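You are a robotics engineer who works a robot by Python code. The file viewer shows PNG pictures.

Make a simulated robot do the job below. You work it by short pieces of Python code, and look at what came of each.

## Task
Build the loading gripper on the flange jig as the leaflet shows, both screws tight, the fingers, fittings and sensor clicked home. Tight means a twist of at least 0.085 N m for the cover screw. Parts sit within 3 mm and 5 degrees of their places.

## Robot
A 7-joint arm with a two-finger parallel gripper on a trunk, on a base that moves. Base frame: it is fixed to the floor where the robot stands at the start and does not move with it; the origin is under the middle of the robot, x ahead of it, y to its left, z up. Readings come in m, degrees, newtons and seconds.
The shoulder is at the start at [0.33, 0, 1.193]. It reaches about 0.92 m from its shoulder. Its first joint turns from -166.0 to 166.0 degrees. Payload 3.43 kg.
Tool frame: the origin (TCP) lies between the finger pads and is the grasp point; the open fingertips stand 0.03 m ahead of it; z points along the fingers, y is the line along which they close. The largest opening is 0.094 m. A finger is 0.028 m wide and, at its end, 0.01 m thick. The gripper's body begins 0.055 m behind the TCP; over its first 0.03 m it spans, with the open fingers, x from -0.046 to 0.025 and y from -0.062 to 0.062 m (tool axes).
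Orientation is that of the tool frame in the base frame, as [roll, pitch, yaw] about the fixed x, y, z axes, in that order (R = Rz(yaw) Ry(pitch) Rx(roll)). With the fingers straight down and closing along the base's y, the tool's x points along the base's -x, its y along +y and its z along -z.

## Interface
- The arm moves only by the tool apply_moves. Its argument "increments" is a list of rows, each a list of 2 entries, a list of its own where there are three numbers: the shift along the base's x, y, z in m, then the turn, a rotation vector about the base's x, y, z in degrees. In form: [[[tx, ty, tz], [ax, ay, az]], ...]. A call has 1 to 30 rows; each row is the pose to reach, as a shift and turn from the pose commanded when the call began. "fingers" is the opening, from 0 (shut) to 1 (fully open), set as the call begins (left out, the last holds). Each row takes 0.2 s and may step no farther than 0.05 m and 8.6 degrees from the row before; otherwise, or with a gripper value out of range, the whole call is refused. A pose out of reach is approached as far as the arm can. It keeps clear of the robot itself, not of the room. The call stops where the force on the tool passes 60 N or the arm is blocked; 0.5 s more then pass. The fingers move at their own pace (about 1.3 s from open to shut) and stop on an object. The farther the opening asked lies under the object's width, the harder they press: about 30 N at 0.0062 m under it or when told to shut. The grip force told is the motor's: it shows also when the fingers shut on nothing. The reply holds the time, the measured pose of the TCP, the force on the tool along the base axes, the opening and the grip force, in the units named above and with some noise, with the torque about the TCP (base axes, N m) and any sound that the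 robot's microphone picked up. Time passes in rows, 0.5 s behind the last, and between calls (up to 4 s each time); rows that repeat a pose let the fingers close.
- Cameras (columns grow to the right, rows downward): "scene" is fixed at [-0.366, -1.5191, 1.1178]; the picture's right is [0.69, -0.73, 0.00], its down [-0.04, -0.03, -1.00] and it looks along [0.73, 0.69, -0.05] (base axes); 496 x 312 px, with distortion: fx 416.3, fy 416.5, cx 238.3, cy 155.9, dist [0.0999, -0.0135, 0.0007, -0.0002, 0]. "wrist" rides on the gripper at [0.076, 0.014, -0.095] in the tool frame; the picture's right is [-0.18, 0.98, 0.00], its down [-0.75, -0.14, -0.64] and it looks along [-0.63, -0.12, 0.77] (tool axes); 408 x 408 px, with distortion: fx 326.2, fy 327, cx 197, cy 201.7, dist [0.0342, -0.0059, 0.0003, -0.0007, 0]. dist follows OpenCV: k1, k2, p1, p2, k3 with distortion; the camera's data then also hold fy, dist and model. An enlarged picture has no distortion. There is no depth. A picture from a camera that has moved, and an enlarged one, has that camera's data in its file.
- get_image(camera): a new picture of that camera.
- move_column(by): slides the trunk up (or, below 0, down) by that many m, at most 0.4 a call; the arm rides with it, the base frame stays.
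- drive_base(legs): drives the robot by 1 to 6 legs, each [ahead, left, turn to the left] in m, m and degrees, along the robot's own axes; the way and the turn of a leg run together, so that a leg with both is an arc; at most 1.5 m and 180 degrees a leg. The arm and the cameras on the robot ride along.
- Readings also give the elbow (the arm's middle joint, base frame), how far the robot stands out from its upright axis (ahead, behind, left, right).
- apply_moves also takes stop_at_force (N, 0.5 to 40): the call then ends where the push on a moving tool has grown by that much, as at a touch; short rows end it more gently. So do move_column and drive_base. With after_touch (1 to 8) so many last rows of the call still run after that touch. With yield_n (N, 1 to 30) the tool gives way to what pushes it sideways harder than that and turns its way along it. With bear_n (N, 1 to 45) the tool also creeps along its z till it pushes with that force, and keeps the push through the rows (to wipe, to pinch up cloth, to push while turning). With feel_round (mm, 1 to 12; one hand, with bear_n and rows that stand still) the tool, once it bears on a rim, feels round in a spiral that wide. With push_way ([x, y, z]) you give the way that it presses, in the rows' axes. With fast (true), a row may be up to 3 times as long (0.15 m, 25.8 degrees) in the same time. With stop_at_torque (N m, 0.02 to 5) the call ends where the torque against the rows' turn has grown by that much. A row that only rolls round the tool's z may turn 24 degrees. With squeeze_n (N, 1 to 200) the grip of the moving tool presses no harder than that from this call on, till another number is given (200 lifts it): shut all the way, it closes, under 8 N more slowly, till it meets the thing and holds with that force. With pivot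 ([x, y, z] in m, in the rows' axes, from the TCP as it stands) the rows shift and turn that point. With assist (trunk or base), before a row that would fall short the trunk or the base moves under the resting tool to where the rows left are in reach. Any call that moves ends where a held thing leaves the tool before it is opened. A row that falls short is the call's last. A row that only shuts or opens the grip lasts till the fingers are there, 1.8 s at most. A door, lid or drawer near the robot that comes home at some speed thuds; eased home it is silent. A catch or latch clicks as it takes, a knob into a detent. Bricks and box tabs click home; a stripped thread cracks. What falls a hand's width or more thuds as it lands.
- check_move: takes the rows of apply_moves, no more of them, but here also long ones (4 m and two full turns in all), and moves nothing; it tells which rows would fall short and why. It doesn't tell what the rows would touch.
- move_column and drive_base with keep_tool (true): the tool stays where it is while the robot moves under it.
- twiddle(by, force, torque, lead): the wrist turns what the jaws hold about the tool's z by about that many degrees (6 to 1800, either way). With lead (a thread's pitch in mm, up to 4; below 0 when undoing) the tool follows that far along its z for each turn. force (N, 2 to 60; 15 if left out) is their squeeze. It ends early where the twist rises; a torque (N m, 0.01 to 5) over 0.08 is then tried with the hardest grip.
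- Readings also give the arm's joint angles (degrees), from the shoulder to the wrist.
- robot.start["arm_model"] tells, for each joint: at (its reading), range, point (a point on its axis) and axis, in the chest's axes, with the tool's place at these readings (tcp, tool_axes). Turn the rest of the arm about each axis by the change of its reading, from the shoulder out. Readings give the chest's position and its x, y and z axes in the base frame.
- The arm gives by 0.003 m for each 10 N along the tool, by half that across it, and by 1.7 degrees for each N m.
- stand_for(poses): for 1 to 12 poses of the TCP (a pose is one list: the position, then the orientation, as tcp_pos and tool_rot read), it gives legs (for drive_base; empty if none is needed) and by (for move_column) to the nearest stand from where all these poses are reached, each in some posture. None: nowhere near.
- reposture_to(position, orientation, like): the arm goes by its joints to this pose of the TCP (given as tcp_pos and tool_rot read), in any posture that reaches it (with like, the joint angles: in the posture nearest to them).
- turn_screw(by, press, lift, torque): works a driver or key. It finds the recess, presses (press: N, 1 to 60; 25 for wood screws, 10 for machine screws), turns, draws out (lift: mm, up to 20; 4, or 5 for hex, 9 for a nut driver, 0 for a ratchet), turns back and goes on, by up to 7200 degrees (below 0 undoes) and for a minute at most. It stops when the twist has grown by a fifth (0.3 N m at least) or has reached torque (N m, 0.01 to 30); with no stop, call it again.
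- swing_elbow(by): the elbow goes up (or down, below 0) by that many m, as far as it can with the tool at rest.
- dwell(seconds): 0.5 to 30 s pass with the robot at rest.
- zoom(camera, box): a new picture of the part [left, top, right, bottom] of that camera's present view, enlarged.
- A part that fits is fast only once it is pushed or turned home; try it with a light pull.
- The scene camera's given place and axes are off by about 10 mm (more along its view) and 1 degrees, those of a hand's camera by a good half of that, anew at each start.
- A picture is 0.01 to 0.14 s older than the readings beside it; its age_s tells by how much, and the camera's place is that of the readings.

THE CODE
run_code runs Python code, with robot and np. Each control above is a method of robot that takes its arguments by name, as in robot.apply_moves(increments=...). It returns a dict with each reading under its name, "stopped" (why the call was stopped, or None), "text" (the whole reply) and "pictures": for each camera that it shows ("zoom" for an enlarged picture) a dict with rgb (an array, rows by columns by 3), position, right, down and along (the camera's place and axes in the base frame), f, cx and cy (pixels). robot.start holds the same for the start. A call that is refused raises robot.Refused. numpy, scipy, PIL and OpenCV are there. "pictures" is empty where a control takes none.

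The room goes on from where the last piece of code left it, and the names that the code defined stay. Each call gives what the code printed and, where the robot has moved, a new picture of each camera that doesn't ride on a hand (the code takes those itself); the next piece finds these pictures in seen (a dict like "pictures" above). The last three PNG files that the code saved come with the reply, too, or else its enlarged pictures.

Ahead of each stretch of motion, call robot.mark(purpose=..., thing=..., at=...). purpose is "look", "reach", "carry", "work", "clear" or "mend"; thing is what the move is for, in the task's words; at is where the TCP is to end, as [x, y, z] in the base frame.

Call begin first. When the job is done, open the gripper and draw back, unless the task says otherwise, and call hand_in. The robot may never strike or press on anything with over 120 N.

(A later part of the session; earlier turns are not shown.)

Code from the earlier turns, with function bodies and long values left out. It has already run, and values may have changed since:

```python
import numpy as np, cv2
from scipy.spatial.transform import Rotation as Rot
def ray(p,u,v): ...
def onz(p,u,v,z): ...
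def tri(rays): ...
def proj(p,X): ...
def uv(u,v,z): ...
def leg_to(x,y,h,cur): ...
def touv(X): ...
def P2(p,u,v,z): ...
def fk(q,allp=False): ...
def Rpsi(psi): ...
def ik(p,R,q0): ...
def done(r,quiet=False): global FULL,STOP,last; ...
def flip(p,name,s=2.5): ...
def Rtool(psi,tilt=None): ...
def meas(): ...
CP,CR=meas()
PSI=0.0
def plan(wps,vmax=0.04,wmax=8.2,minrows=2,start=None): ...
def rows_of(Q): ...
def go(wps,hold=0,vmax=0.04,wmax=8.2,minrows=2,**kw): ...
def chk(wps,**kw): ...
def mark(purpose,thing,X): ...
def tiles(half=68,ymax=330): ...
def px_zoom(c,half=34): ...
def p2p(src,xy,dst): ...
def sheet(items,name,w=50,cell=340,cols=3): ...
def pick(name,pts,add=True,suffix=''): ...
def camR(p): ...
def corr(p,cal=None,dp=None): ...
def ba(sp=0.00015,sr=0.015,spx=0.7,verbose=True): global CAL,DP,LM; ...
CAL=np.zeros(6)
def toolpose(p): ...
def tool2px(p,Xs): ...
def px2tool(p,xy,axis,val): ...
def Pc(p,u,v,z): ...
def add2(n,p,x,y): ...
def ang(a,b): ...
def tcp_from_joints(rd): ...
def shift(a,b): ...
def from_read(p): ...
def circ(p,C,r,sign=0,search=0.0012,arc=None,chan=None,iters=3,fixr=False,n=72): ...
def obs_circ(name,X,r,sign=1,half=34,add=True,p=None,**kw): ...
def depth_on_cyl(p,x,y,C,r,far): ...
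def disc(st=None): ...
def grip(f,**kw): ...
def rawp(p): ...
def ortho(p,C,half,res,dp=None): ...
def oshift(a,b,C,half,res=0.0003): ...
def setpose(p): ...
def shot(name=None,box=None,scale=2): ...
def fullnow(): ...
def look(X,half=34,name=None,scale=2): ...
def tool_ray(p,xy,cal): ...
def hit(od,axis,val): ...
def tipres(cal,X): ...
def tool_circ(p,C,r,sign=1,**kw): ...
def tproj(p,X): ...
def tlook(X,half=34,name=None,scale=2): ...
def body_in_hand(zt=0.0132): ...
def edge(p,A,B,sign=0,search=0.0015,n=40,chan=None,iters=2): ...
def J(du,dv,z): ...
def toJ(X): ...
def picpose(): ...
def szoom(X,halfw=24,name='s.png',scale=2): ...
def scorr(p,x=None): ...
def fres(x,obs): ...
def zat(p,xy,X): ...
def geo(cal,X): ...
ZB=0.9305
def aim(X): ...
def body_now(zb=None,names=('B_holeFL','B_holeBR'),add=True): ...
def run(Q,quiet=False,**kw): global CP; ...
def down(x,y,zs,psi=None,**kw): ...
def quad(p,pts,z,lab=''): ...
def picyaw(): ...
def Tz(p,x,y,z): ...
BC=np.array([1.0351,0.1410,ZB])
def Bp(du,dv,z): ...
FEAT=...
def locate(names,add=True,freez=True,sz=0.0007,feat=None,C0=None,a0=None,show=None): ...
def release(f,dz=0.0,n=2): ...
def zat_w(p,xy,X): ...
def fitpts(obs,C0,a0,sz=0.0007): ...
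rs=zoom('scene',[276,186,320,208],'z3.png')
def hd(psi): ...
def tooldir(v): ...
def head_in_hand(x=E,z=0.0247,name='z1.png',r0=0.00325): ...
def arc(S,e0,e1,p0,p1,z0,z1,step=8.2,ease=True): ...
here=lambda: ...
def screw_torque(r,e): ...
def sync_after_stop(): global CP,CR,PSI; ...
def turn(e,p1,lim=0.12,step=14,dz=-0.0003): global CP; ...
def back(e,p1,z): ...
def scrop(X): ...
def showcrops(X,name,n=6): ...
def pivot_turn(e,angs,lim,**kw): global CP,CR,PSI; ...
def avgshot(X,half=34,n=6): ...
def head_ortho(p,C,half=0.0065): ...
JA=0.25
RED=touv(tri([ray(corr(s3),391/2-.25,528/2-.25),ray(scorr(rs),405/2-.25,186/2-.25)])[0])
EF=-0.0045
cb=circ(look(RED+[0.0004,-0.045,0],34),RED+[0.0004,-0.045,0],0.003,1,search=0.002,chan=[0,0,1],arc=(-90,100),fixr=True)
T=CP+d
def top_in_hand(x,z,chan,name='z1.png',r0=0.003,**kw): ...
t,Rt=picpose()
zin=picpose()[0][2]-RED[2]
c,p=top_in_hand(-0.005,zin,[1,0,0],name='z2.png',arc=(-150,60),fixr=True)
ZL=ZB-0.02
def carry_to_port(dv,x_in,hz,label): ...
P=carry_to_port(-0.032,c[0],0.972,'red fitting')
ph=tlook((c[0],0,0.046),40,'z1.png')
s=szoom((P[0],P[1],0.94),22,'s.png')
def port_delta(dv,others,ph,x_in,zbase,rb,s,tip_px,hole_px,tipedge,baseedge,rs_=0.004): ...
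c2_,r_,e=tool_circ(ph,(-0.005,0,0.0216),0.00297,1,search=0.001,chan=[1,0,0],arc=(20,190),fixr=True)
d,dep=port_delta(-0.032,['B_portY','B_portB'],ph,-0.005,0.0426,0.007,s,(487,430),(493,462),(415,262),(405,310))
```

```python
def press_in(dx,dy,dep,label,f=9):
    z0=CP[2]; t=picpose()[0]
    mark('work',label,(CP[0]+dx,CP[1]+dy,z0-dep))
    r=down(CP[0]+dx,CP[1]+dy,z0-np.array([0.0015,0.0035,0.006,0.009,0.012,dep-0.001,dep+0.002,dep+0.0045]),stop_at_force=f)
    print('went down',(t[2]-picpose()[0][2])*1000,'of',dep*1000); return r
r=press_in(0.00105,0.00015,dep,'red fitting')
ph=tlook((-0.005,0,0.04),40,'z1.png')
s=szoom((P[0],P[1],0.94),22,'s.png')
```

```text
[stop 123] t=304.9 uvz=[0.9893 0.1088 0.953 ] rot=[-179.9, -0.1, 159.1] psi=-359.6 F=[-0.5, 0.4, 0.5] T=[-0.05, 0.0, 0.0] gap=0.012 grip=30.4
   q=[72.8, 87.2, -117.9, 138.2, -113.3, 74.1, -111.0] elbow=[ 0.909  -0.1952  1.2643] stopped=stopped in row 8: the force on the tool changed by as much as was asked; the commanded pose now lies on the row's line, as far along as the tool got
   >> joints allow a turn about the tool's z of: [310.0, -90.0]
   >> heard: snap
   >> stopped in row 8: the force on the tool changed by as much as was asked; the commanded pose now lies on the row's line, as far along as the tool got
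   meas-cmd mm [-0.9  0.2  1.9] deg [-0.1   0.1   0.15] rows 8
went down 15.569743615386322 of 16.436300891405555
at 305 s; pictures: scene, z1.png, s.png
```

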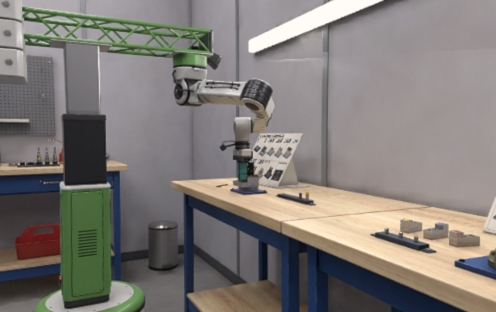

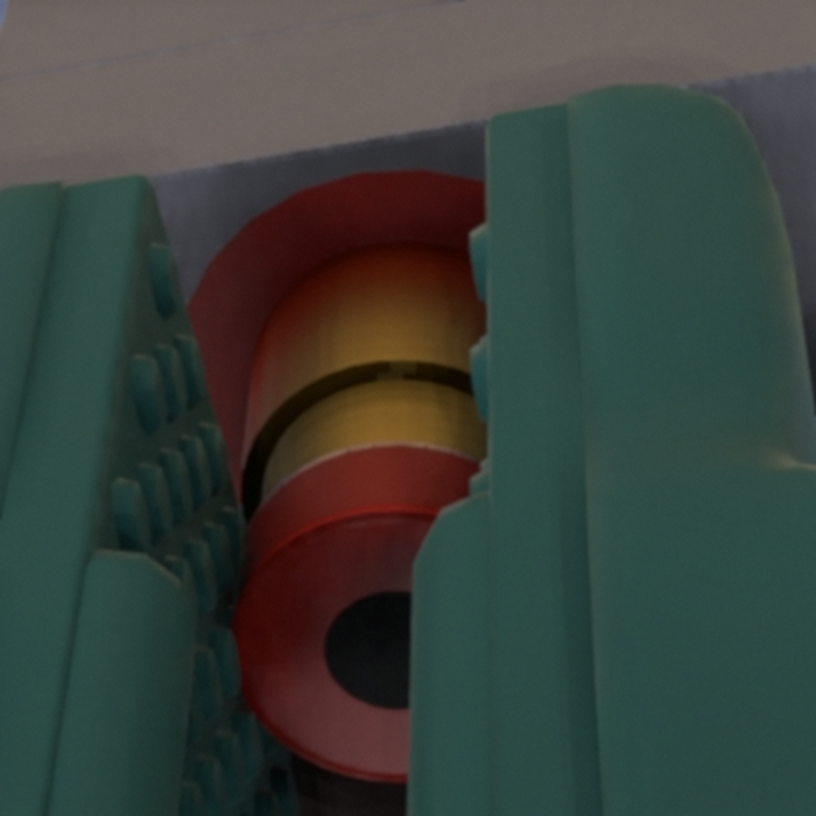

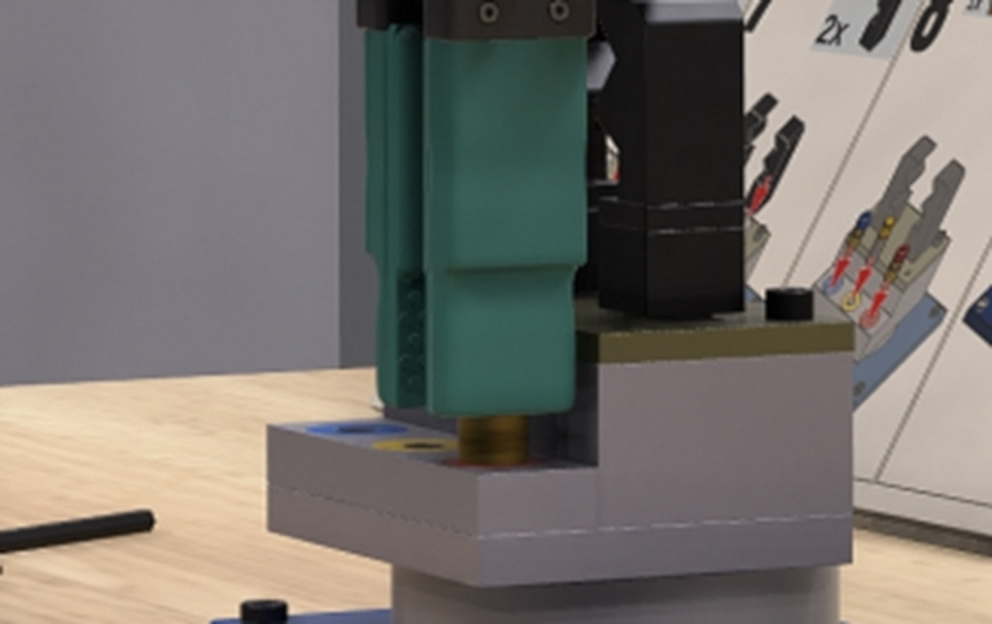

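```python
def tug(label,dz=0.002):
    x,y,z=CP; mark('work',label,CP)
    r=run([[x,y,z+dz*0.6,PSI,0,0,0]]+[[x,y,z+dz,PSI,0,0,0]]*2,quiet=True); print('tug',label,[l for l in r['text'].split('\n') if 'force' in l and 'grip' not in l or 'heard' in l],r['tcp_pos'][2]); return r
tug('red fitting')
mark('clear','red fitting',(CP[0],CP[1],0.985))
release(0.225,dz=-0.0016,n=2)
SEN=np.array([1.0988,-0.237,0.9040]); ps=-60; H=SEN-EF*hd(ps)
wp=[(CP[0]-0.002,CP[1]-0.001,0.985,PSI),(1.01,0.0,0.995,-20),(H[0]-0.004,H[1]+0.03,0.975,-56),(H[0]+0.001,H[1],0.955,ps)]
mark('reach','sensor',(H[0],H[1],0.92))
go(wp,hold=2,vmax=0.036)
w26=shot('w26.png')
fz=look(SEN,34,'z1.png')
```

```text
tug red fitting ['force: [1.9, -2.0, -5.8]'] 0.953
[stop 125] t=306.4 uvz=[0.9869 0.1097 0.9528] rot=[-179.9, 0.0, 159.1] psi=-359.6 F=[-1.1, -0.8, -0.8] T=[0.04, 0.0, 0.0] gap=0.0212 grip=0.2
   q=[72.8, 87.2, -117.9, 138.5, -113.4, 74.2, -110.7] elbow=[ 0.909  -0.1952  1.2643] stopped=None
   >> joints allow a turn about the tool's z of: [310.0, -90.0]
   meas-cmd mm [-3.3  1.1 -1.6] deg [-0.1  -0.    0.15] rows 2
[stop 126] t=309.5 uvz=[ 1.097  -0.2322  0.9541] rot=[-179.8, -0.3, 98.8] psi=-59.9 F=[-0.4, -0.3, 0.7] T=[-0.03, -0.07, -0.01] gap=0.0212 grip=0.0
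   q=[91.6, 91.0, -112.3, 85.3, -86.8, 68.1, -127.3] elbow=[ 0.7922 -0.2239  1.2826] stopped=None
   >> mean force: [-0.07, 0.43, 0.03]
   >> joints allow a turn about the tool's z of: [300.0, -40.0]
   meas-cmd mm [-0.6  0.9 -0.9] deg [0.16 0.32 0.1 ] rows 15
at 310 s; pictures: scene, w26.png, z1.png
```

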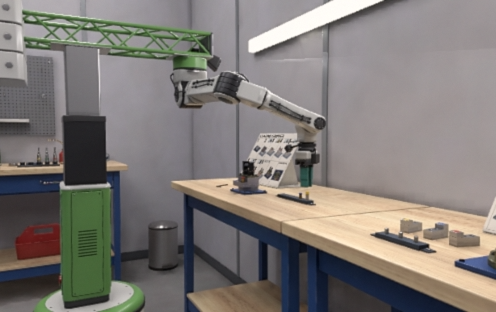

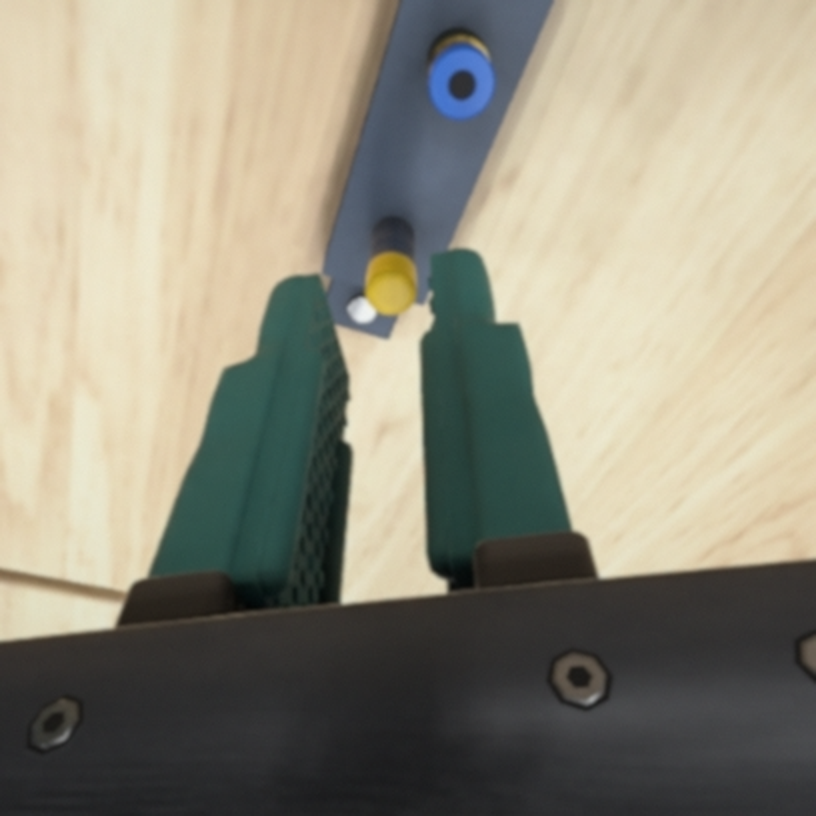

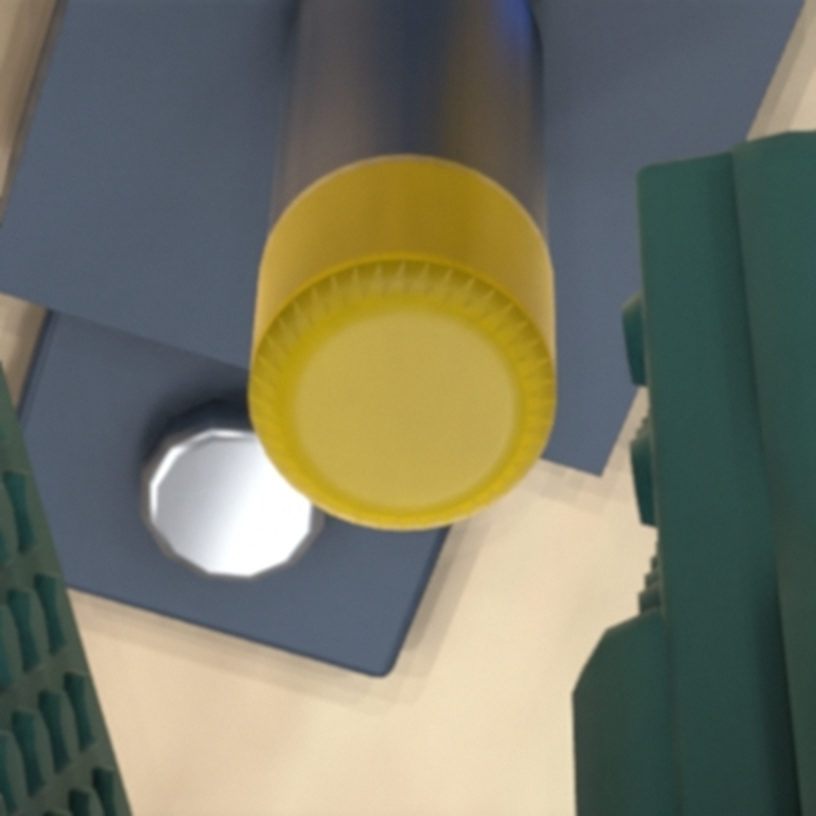

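```python
X,e=tri([ray(corr(fz),404/2-.25,408/2-.25),ray(scorr(rs),707/2-.25,189/2-.25)]); X=touv(X); print(X,e)
print([zat(rs,q,X)[0] for q in [(707,189),(707,248),(707,378)]])
cb=circ(look(np.array([1.0983,-0.1912,0.8935]),34),(1.0983,-0.1912,0.8935),0.003,1,search=0.002,chan=[0,0,1]); print('blue',cb); BLU=cb[0]
ZSN=0.9044; c=Pc(fz,404,408,ZSN); t,Rt=picpose(); print(c,Rt.T@(c-t)*1000)
d=Rt@(Rt.T@(c-t)-[EF,0,0.0155]); T=CP+d
mark('reach','sensor',T)
go([(T[0],T[1],T[2]+0.013,PSI),(T[0],T[1],T[2],PSI)],vmax=0.013,hold=1)
t,Rt=picpose(); p=tlook((EF,0,0.028),45,'z2.png'); print(t)
cs=tool_circ(p,(EF,0,t[2]-ZSN+0.001),0.0061,-1,search=0.0015,chan=[0.5,0.5,-1],arc=(100,260)); print(cs)
```

```text
[ 1.0985 -0.2369  0.904 ] [0.0001, 0.0001]
[np.float64(0.904), np.float64(0.8941), np.float64(0.8724)]
blue (array([ 1.098 , -0.1907,  0.8935]), np.float64(0.0029726700281178515), np.float64(2.5636793923187473e-06))
[ 1.0986 -0.2368  0.9044] [-4.9831 -0.327  49.4792]
[stop 127] t=310.9 uvz=[ 1.0972 -0.2324  0.921 ] rot=[-179.8, -0.2, 98.8] psi=-59.9 F=[0.3, -0.4, -0.4] T=[0.0, 0.04, -0.03] gap=0.0212 grip=0.0
   q=[90.8, 88.0, -114.4, 83.0, -88.9, 65.8, -127.8] elbow=[ 0.7978 -0.2195  1.2575] stopped=None
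   >> joints allow a turn about the tool's z of: [300.0, -40.0]
   meas-cmd mm [-0.2  1.2 -0. ] deg [0.07 0.27 0.1 ] rows 6
[ 1.0967 -0.2333  0.9195]
(array([-0.0044,  0.0003,  0.0161]), np.float64(0.005954523012991503), np.float64(2.6162921375142236e-05))
at 311 s; pictures: scene, z2.png
```

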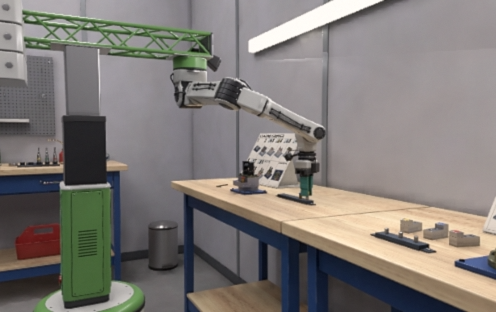

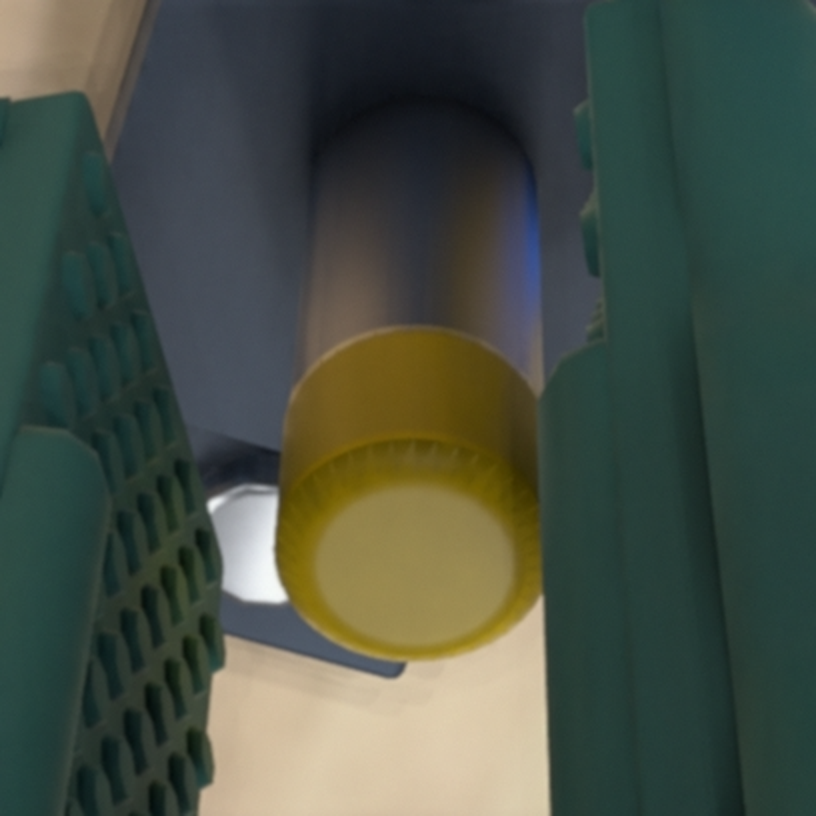

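```python
grip(0.0)
zb_in=picpose()[0][2]-0.8724; print(zb_in)
def carry_to_port(dv,x_in,hz,label):
    P=Bp(-0.042,dv,ZL); H=P-x_in*hd(JA)
    wp=[(CP[0],CP[1],CP[2]+0.03,PSI),(1.03,-0.08,hz+0.022,-35),(H[0]-0.022,H[1]-0.06,hz+0.028,-6),(H[0]-0.008,H[1]-0.005,hz+0.018,JA),(H[0]+0.0015,H[1]-0.0004,hz,JA)]
    mark('carry',label,(H[0],H[1],hz-0.018)); go(wp,hold=2,vmax=0.036); return P
P=carry_to_port(0,-0.0043,0.977,'sensor')
w27=shot('w27.png'); ph=tlook((-0.0043,0,0.046),44,'z1.png')
s=szoom((P[0],P[1],0.94),22,'s.png')
```

```text
[stop 128] t=311.7 uvz=[ 1.0972 -0.2324  0.9205] rot=[-179.8, -0.2, 98.8] psi=-59.9 F=[0.7, 0.2, 0.7] T=[-0.01, 0.03, 0.02] gap=0.011 grip=30.0
   q=[90.7, 88.0, -114.4, 82.9, -88.9, 65.8, -127.8] elbow=[ 0.7978 -0.2195  1.2575] stopped=None
   >> mean force: [-0.34, 0.17, -0.17]
   >> joints allow a turn about the tool's z of: [300.0, -40.0]
   meas-cmd mm [-0.2  1.2 -0.5] deg [0.07 0.27 0.1 ] rows 1
0.046638773054140215
[stop 129] t=315.4 uvz=[0.9889 0.14   0.9754] rot=[-180.0, -0.1, 159.0] psi=-359.7 F=[-0.1, 0.2, -0.3] T=[0.0, 0.03, -0.01] gap=0.011 grip=30.0
   q=[65.5, 89.6, -114.0, 141.0, -109.1, 75.5, -102.3] elbow=[ 0.9527 -0.1768  1.2768] stopped=None
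   >> mean force: [0.62, 0.15, -0.46]
   >> joints allow a turn about the tool's z of: [290.0, -80.0]
   meas-cmd mm [-1.4 -0.4 -1.6] deg [-0.    0.1   0.05] rows 17
at 315 s; pictures: scene, w27.png, z1.png, s.png
```

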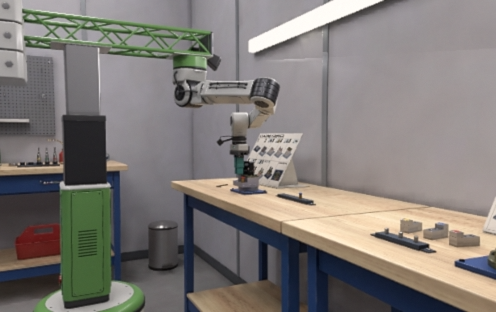

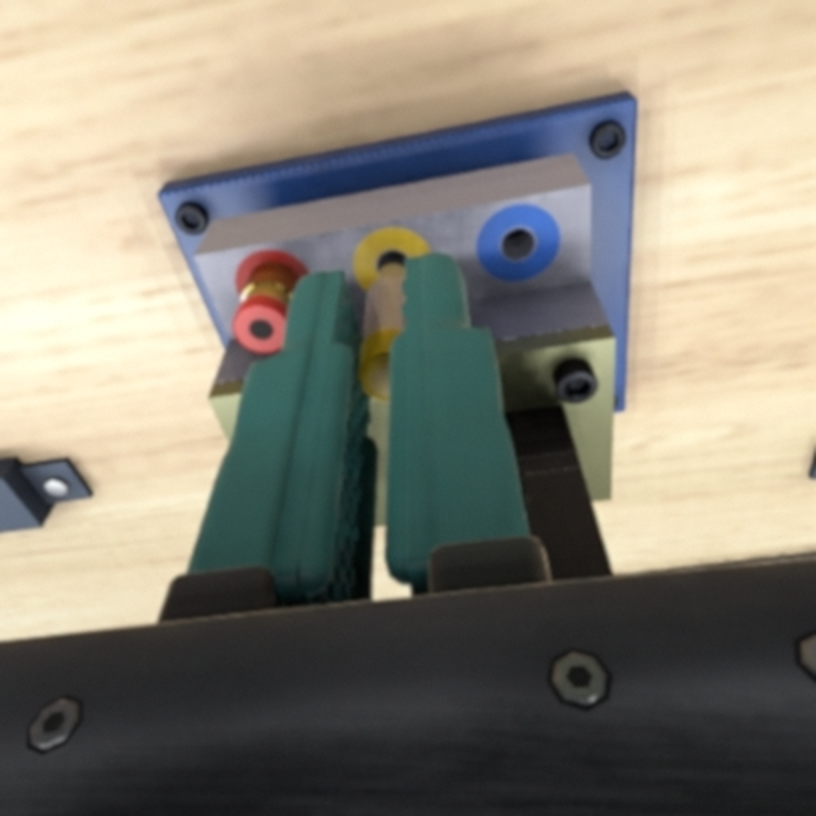

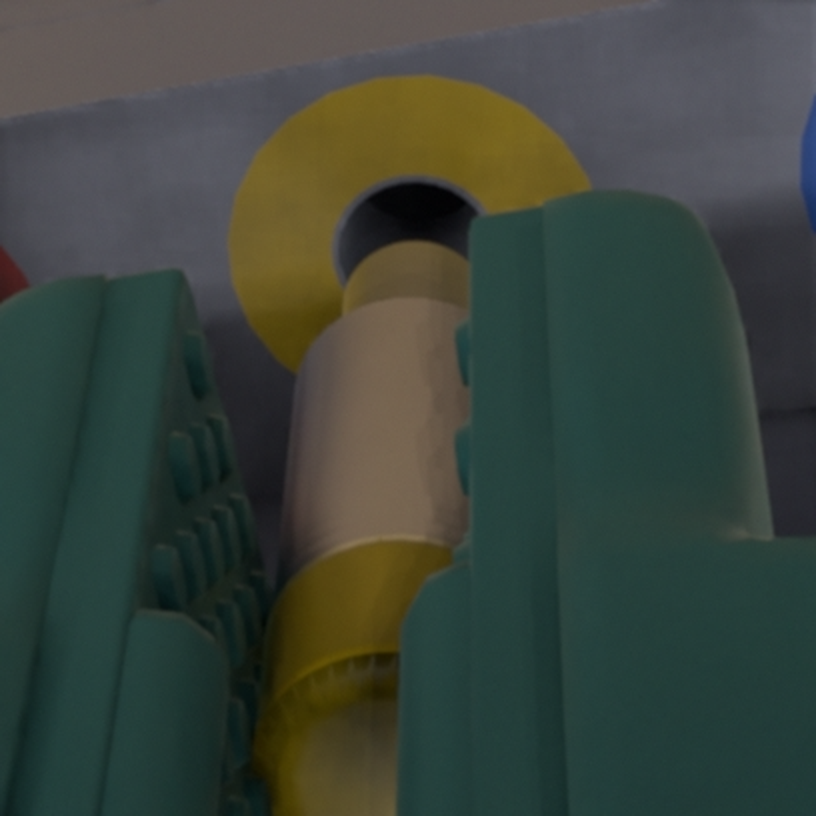

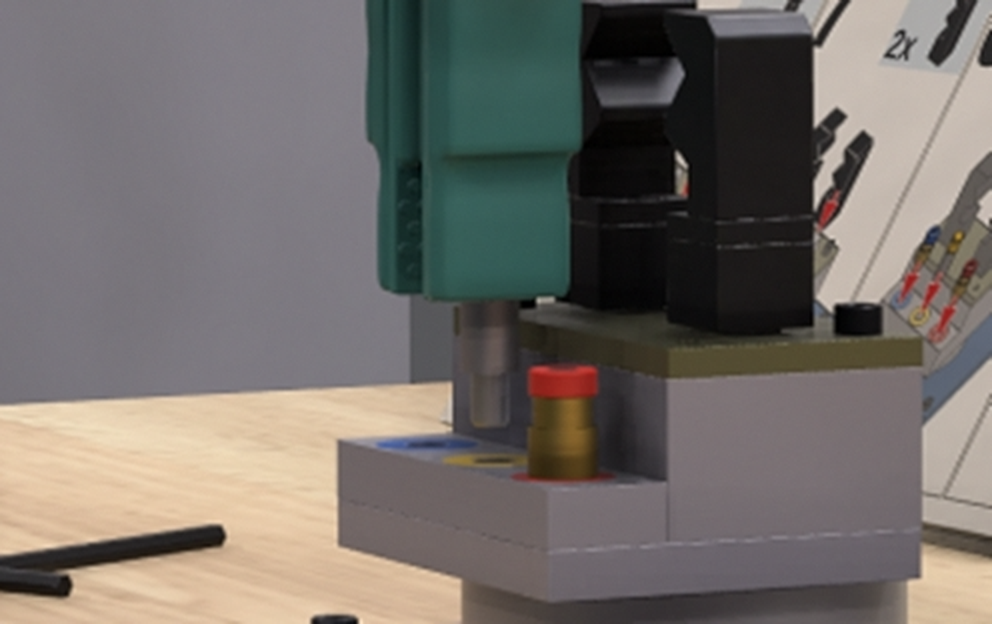

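```python
FEAT['R_top']=(-0.042,-0.032,0.001,0.00297,dict(chan=[1,0,0]))
d,dep=port_delta(0,['B_portB','R_top'],ph,-0.0043,0.0473,0.006,s,(489,427),(495,460),(415,240),(410,297))
print('sides',hit(tool_ray(ph,(345/2,300/2),CAL),0,-0.0045)*1000,hit(tool_ray(ph,(289/2,430/2),CAL),0,-0.0045)*1000)
```

```text
B_portB: [0.9922 0.1718 0.9105] d=[-0.73 -0.99] r=4.25 e=0.019
  R_top: [0.993  0.1077 0.9315] d=[-0.27 -1.08] r=2.96 e=0.003
  located [1.0345 0.1403 0.9307] yaw 0.62 res px [ 0.   0.2 -0.  -0.2]
port [0.9925 0.1398 0.9107] by its rim [0.9924 0.1398 0.9107] 8.377774466098828e-06
port in tool [-5.0556 -0.0442 64.1561]
tip centre x -4.686146330909451 base centre x -4.809894419919492
scene tip (np.float64(0.9171), -1.14) hole (np.float64(0.9105), 0.04) -> lateral 1.18
delta [ 0.3078 -0.0426 -0.0008] lateral 0.2838271875133471 gap 6.656121974585143
sides [-4.5    -3.7189 58.8264] [-4.5    -6.2405 45.9597]
at 315 s; pictures: 562_zoom.png, 563_zoom.png
```

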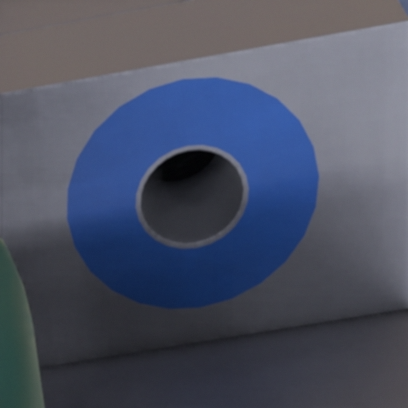

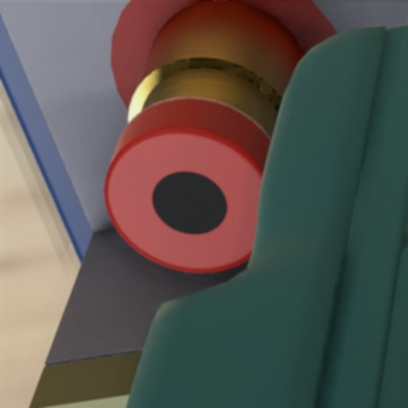

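```python
r=press_in(0.0007,-0.0001,dep,'sensor')
s=szoom((P[0],P[1],0.955),26,'s.png')
```

```text
[stop 130] t=317.8 uvz=[0.9897 0.1396 0.9563] rot=[-179.9, -0.2, 159.0] psi=-359.7 F=[-0.1, 1.5, 1.2] T=[0.0, 0.02, 0.01] gap=0.011 grip=30.0
   q=[65.0, 88.1, -116.6, 139.5, -111.9, 74.7, -102.4] elbow=[ 0.9551 -0.1707  1.2663] stopped=stopped in row 8: the force on the tool changed by as much as was asked; the commanded pose now lies on the row's line, as far along as the tool got
   >> joints allow a turn about the tool's z of: [300.0, -100.0]
   >> heard: snap
   >> stopped in row 8: the force on the tool changed by as much as was asked; the commanded pose now lies on the row's line, as far along as the tool got
   meas-cmd mm [-1.3 -0.7  0.7] deg [-0.1   0.2   0.05] rows 8
went down 18.430488977445147 of 16.856121974585143
at 318 s; pictures: scene, s.png
```

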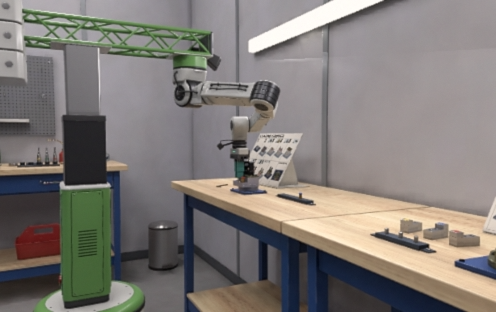

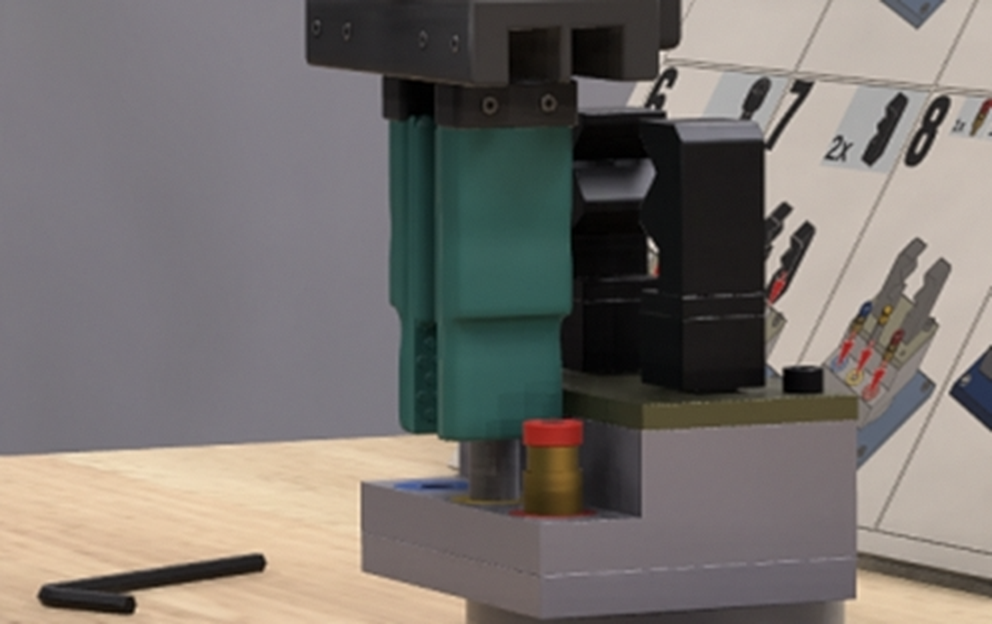

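```python
tug('sensor')
mark('clear','sensor',(CP[0],CP[1],0.99))
release(0.205,dz=-0.0016,n=2)
ps=-60; H=BLU-EF*hd(ps)
wp=[(CP[0]-0.002,CP[1],0.992,PSI),(0.995,0.03,1.0,-16),(H[0]-0.006,H[1]+0.03,0.97,-55),(H[0]+0.001,H[1]-0.0005,0.945,ps)]
mark('reach','blue fitting',(H[0],H[1],0.915))
go(wp,hold=2,vmax=0.036)
fz=look(BLU,34,'z1.png'); c,r_,e=circ(fz,BLU,0.003,1,search=0.002,chan=[0,0,1]); t,Rt=picpose(); print(c,r_,e,'in tool',Rt.T@(c-t)*1000)
```

```text
tug sensor ['force: [-0.7, 0.7, -5.9]'] 0.9563
[stop 132] t=319.1 uvz=[0.99   0.1396 0.956 ] rot=[-179.9, -0.2, 159.0] psi=-359.7 F=[-0.1, -0.1, -0.2] T=[0.02, 0.0, -0.01] gap=0.0191 grip=0.1
   q=[65.0, 88.1, -116.7, 139.4, -111.8, 74.6, -102.5] elbow=[ 0.9551 -0.1707  1.2663] stopped=None
   >> joints allow a turn about the tool's z of: [300.0, -100.0]
   meas-cmd mm [-1.  -0.7 -1.7] deg [-0.1   0.2   0.05] rows 2
[stop 133] t=322.4 uvz=[ 1.095  -0.1868  0.9447] rot=[-179.8, -0.3, 98.6] psi=-60.1 F=[-0.1, -0.1, -0.3] T=[-0.01, -0.03, -0.01] gap=0.0191 grip=0.0
   q=[90.5, 90.8, -114.2, 92.3, -90.1, 66.1, -118.5] elbow=[ 0.7979 -0.2216  1.2829] stopped=None
   >> mean force: [0.28, -0.06, -0.14]
   >> joints allow a turn about the tool's z of: [290.0, -50.0]
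   meas-cmd mm [-1.8  0.5 -0.3] deg [ 0.16  0.32 -0.1 ] rows 15
[ 1.0972 -0.1909  0.8935] 0.0029549352165478084 2.67498085582582e-06 in tool [-4.9247  0.5391 50.8555]
at 322 s; pictures: scene, z1.png
```

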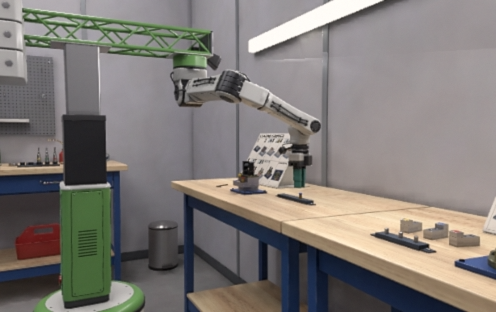

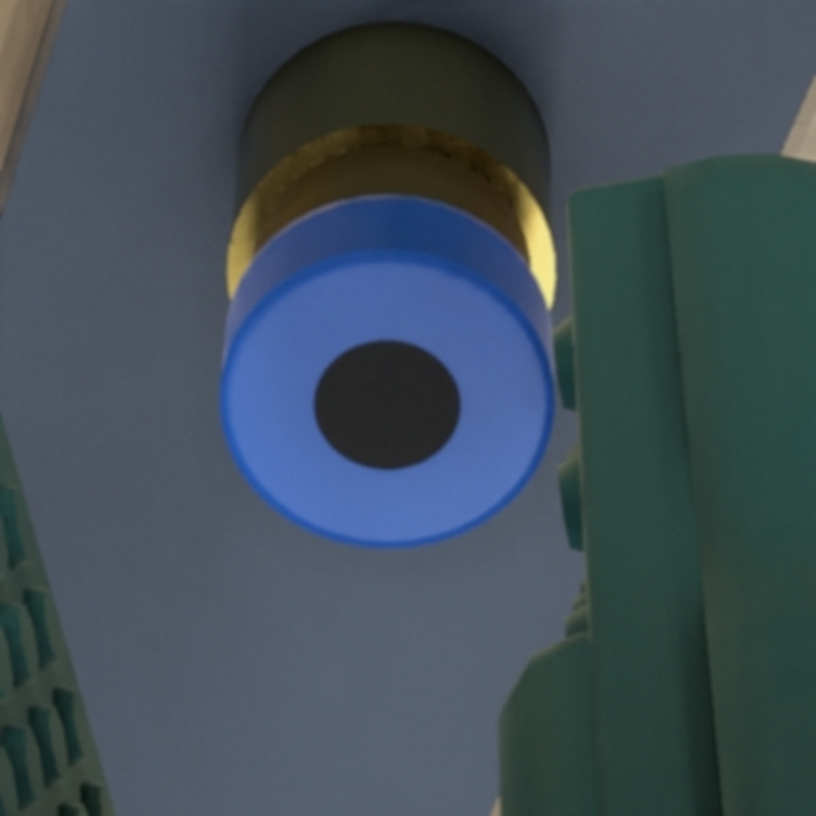

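```python
d=Rt@(Rt.T@(c-t)-[EF,0,0.0215]); T=CP+d
mark('reach','blue fitting',T)
go([(T[0],T[1],T[2]+0.011,PSI),(T[0],T[1],T[2],PSI)],vmax=0.012,hold=1,fingers=0.26)
t,Rt=picpose(); c,p=top_in_hand(EF,t[2]-BLU[2],[0,0,1],name='z2.png')
assert abs(c[1])<0.0012 and abs(c[0]-EF)<0.0016
grip(0.0)
zin=picpose()[0][2]-BLU[2]; print(zin)
P=carry_to_port(0.032,c[0],0.972,'blue fitting')
w27=shot('w27.png'); ph=tlook((c[0],0,0.046),40,'z1.png')
s=szoom((P[0],P[1],0.94),22,'s.png')
```

```text
[stop 134] t=323.7 uvz=[ 1.0964 -0.1882  0.9157] rot=[-179.7, -0.3, 98.7] psi=-60.0 F=[-0.3, -0.1, 0.4] T=[0.0, -0.01, 0.02] gap=0.0239 grip=0.1
   q=[89.6, 88.1, -116.2, 89.9, -92.0, 64.2, -118.9] elbow=[ 0.801  -0.2222  1.2654] stopped=None
   >> joints allow a turn about the tool's z of: [290.0, -50.0]
   meas-cmd mm [-0.8 -0.8  0.1] deg [0.11 0.41 0.  ] rows 6
top in tool [-4.15  0.08 21.43] r 2.961 e 0.004
[stop 135] t=324.5 uvz=[ 1.0966 -0.1882  0.9153] rot=[-179.7, -0.3, 98.7] psi=-60.0 F=[0.0, -0.9, 0.0] T=[-0.01, -0.01, 0.01] gap=0.0123 grip=30.1
   q=[89.5, 88.1, -116.2, 89.8, -92.0, 64.2, -118.9] elbow=[ 0.8021 -0.2199  1.2648] stopped=None
   >> mean force: [-0.1, 0.14, 0.14]
   >> joints allow a turn about the tool's z of: [290.0, -50.0]
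   meas-cmd mm [-0.7 -0.8 -0.3] deg [0.11 0.41 0.  ] rows 1
0.021033514705696033
[stop 136] t=328.0 uvz=[0.9882 0.1719 0.9726] rot=[179.8, -0.1, 158.9] psi=-359.8 F=[-0.7, 0.2, -0.3] T=[-0.01, 0.0, -0.04] gap=0.0123 grip=30.1
   q=[59.0, 86.3, -113.6, 140.4, -110.9, 78.0, -95.9] elbow=[ 0.984  -0.1492  1.254 ] stopped=None
   >> mean force: [0.04, -0.05, -0.57]
   >> joints allow a turn about the tool's z of: [290.0, -100.0]
   meas-cmd mm [-2.2 -0.5  0.6] deg [ 0.2   0.1  -0.05] rows 17
at 328 s; pictures: scene, w27.png, z1.png, s.png
```

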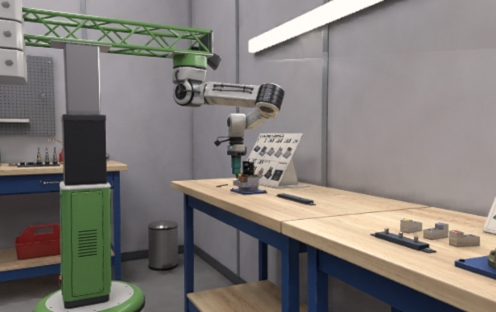

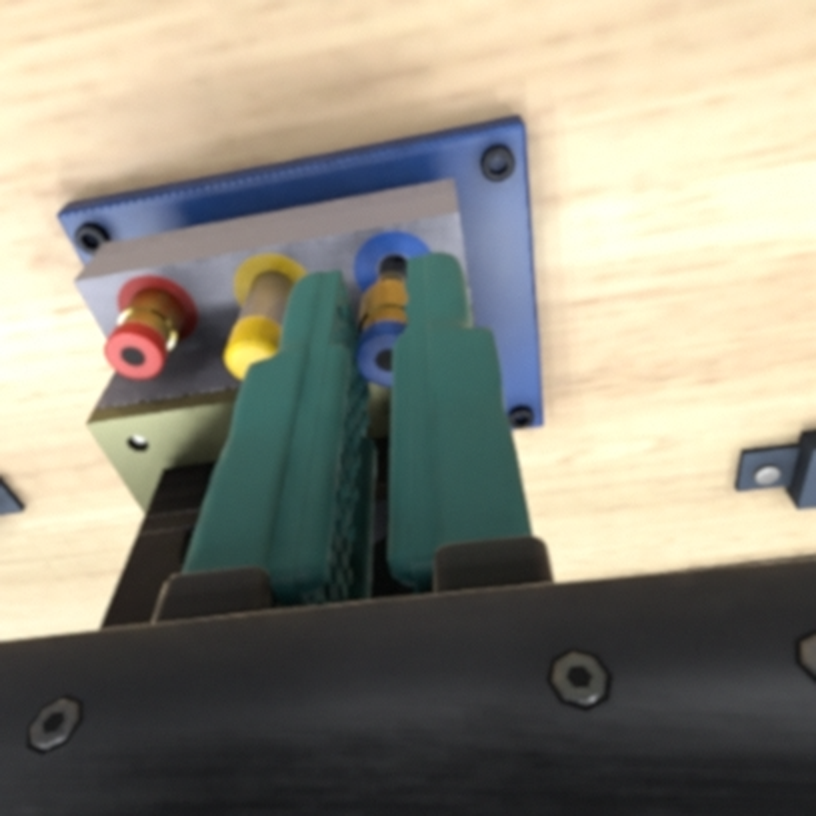

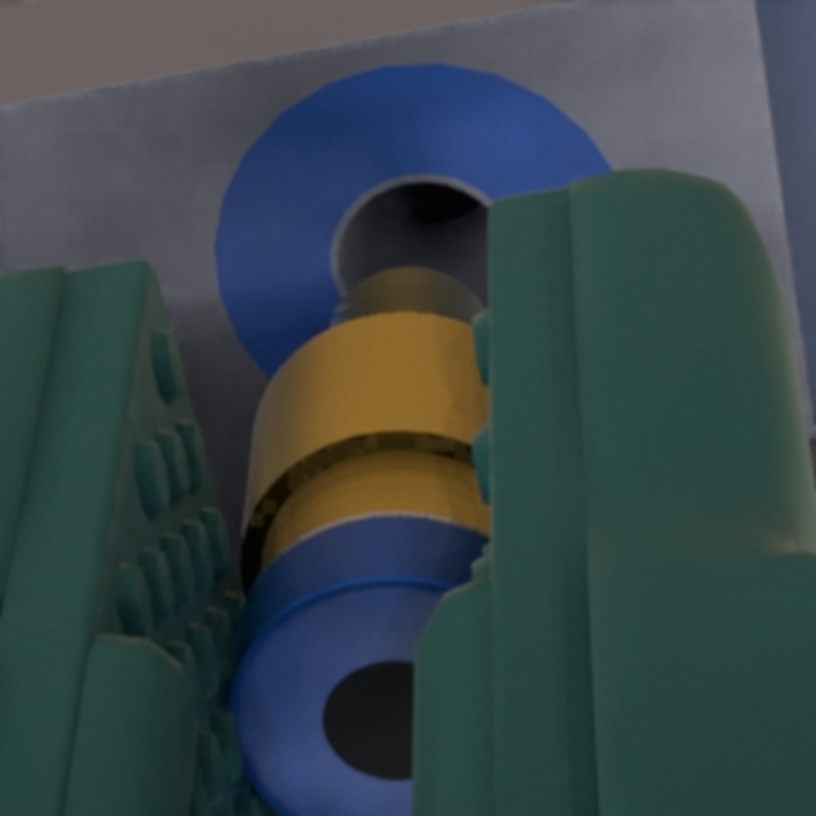

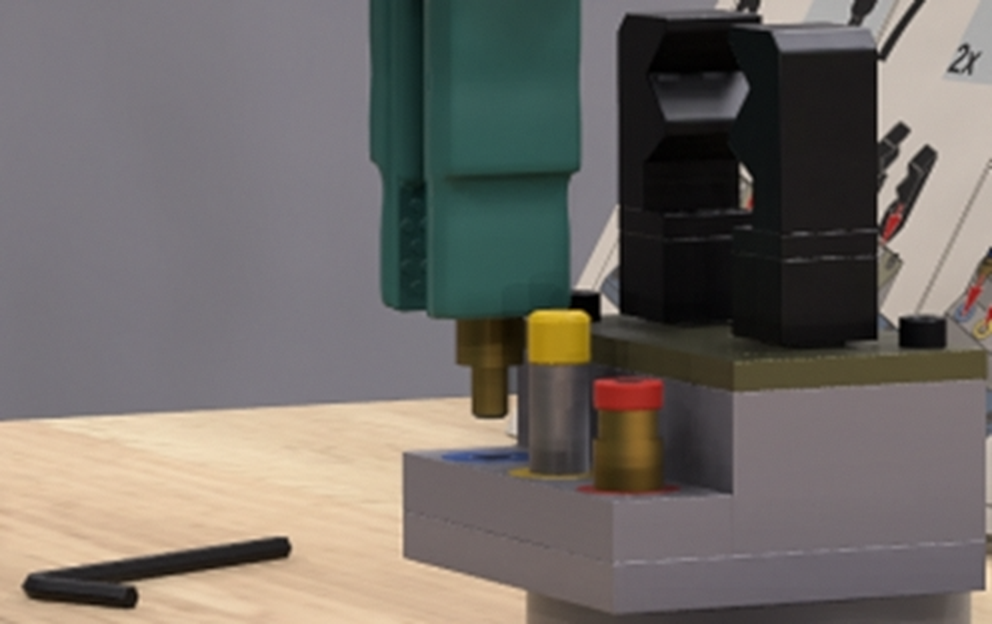

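```python
FEAT['B_rim']=(-0.042,0.032,-0.02,0.0042,dict(arc=(150,265),fixr=True))
c2_,r_,e=tool_circ(ph,(-0.0042,0,0.0214),0.00297,1,search=0.001,chan=[0,0,1],arc=(20,190),fixr=True); print(c2_*1000,e)
d,dep=port_delta(0.032,['R_top','B_rim'],ph,-0.0042,0.0424,0.007,s,(490,417),(495,456),(412,266),(405,312))
```

```text
[-4.2539 -0.1807 21.4   ] 3.478905752541251e-06
  R_top: [0.9935 0.1079 0.9315] d=[ 0.27 -0.89] r=2.97 e=0.003
  B_rim: [0.9926 0.1722 0.9105] d=[-0.35 -0.61] r=4.20 e=0.010
  located [1.0348 0.1408 0.931 ] yaw 0.72 res px [-0.  -0.2  0.   0.2]
port [0.9924 0.1723 0.911 ] by its rim [0.9924 0.1723 0.911 ] 9.936522331787572e-06
port in tool [-4.48    0.4354 60.8429]
tip centre x -4.188722479468148 base centre x -4.291242676573458
scene tip (np.float64(0.9187), -0.46) hole (np.float64(0.9107), 0.54) -> lateral 1.0
delta [0.2385 0.4362 0.0009] lateral -0.024103130405620704 gap 8.24291806144778
at 328 s; pictures: 584_zoom.png, 585_zoom.png
```

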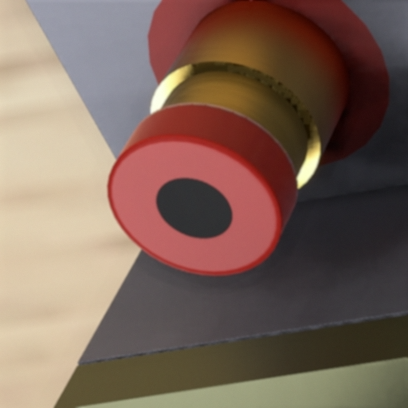

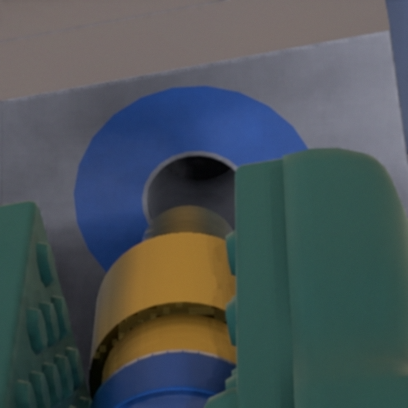

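```python
r=press_in(0.00055,0.0004,dep,'blue fitting')
s=szoom((P[0],P[1],0.955),26,'s.png')
```

```text
[stop 137] t=330.3 uvz=[0.9899 0.1732 0.9534] rot=[179.9, -0.2, 158.9] psi=-359.8 F=[-0.6, -0.1, 1.9] T=[-0.05, 0.01, 0.0] gap=0.0123 grip=30.4
   q=[58.5, 84.7, -116.4, 138.8, -113.7, 77.0, -96.0] elbow=[ 0.9881 -0.149   1.2467] stopped=stopped in row 8: the force on the tool changed by as much as was asked; the commanded pose now lies on the row's line, as far along as the tool got
   >> joints allow a turn about the tool's z of: [290.0, -110.0]
   >> heard: snap
   >> stopped in row 8: the force on the tool changed by as much as was asked; the commanded pose now lies on the row's line, as far along as the tool got
   meas-cmd mm [-1.   0.4  4.3] deg [ 0.1   0.2  -0.05] rows 8
went down 19.4790835795261 of 18.44291806144778
at 330 s; pictures: scene, s.png
```

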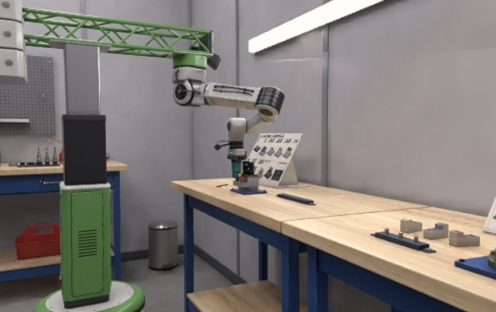

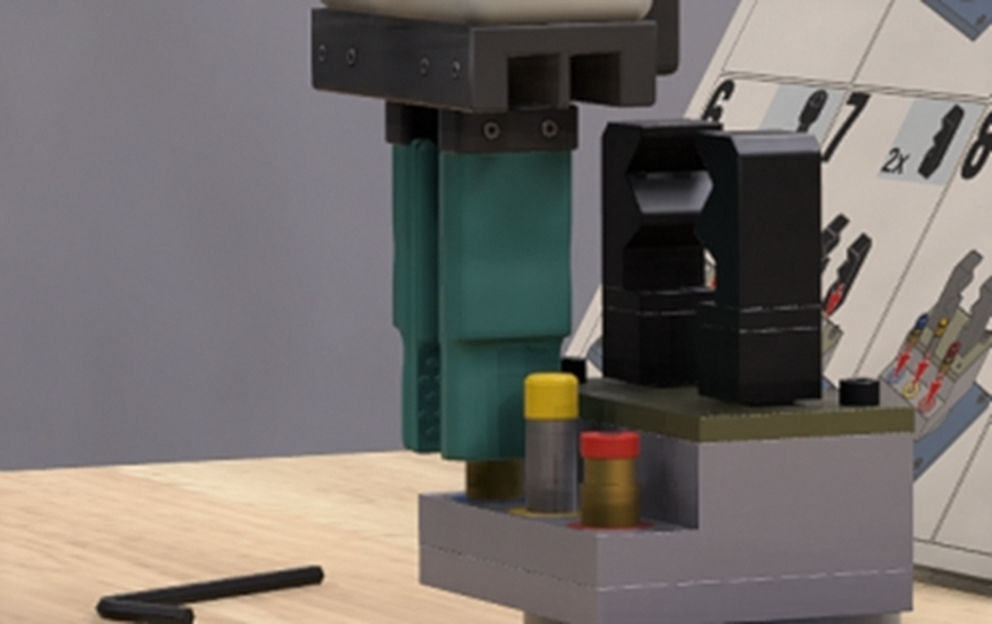

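```python
tug('blue fitting',0.0022)
mark('clear','blue fitting',(0.975,0.15,1.10))
release(0.22,dz=-0.0016,n=2)
go([(CP[0]-0.003,CP[1],0.995,PSI)],vmax=0.025)
go([(0.982,0.165,1.05,PSI),(0.985,0.15,1.11,PSI)],vmax=0.03,fingers=1.0,hold=1)
wf=shot('wf.png')
fz=look((1.025,0.141,0.945),75,'z1.png')
s=szoom((BC[0]-0.005,BC[1],0.935),30,'s.png')
```

```text
tug blue fitting ['force: [-0.2, 1.0, -5.9]'] 0.9534
[stop 139] t=331.9 uvz=[0.9904 0.1715 0.9533] rot=[179.9, -0.2, 158.9] psi=-359.8 F=[0.3, 0.1, -0.5] T=[-0.03, 0.0, 0.01] gap=0.0211 grip=0.0
   q=[58.5, 84.8, -116.3, 138.8, -113.5, 77.0, -96.0] elbow=[ 0.9907 -0.1444  1.2452] stopped=None
   >> joints allow a turn about the tool's z of: [290.0, -110.0]
   meas-cmd mm [-0.5 -1.3 -0.1] deg [ 0.1   0.2  -0.05] rows 2
[stop 140] t=333.1 uvz=[0.9873 0.1727 0.9944] rot=[179.9, -0.2, 158.9] psi=-359.8 F=[0.4, 0.2, -0.7] T=[0.01, -0.02, 0.01] gap=0.0211 grip=0.1
   q=[58.7, 89.0, -110.4, 142.2, -106.8, 78.4, -94.9] elbow=[ 0.9912 -0.1483  1.2751] stopped=None
   >> joints allow a turn about the tool's z of: [280.0, -90.0]
   meas-cmd mm [-0.6 -0.1 -0.6] deg [ 0.1   0.2  -0.05] rows 4
[stop 141] t=334.6 uvz=[0.9838 0.1502 1.1094] rot=[179.9, -0.1, 158.9] psi=-359.8 F=[-0.6, -0.4, 0.5] T=[0.02, -0.01, 0.0] gap=0.0939 grip=0.0
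   q=[67.7, 100.0, -90.9, 145.9, -85.1, 81.2, -102.5] elbow=[ 0.941  -0.1722  1.3632] stopped=None
   >> joints allow a turn about the tool's z of: [270.0, -70.0]
   meas-cmd mm [-1.2  0.2 -0.6] deg [ 0.1   0.1  -0.05] rows 7
at 335 s; pictures: scene, wf.png, z1.png, s.png
```

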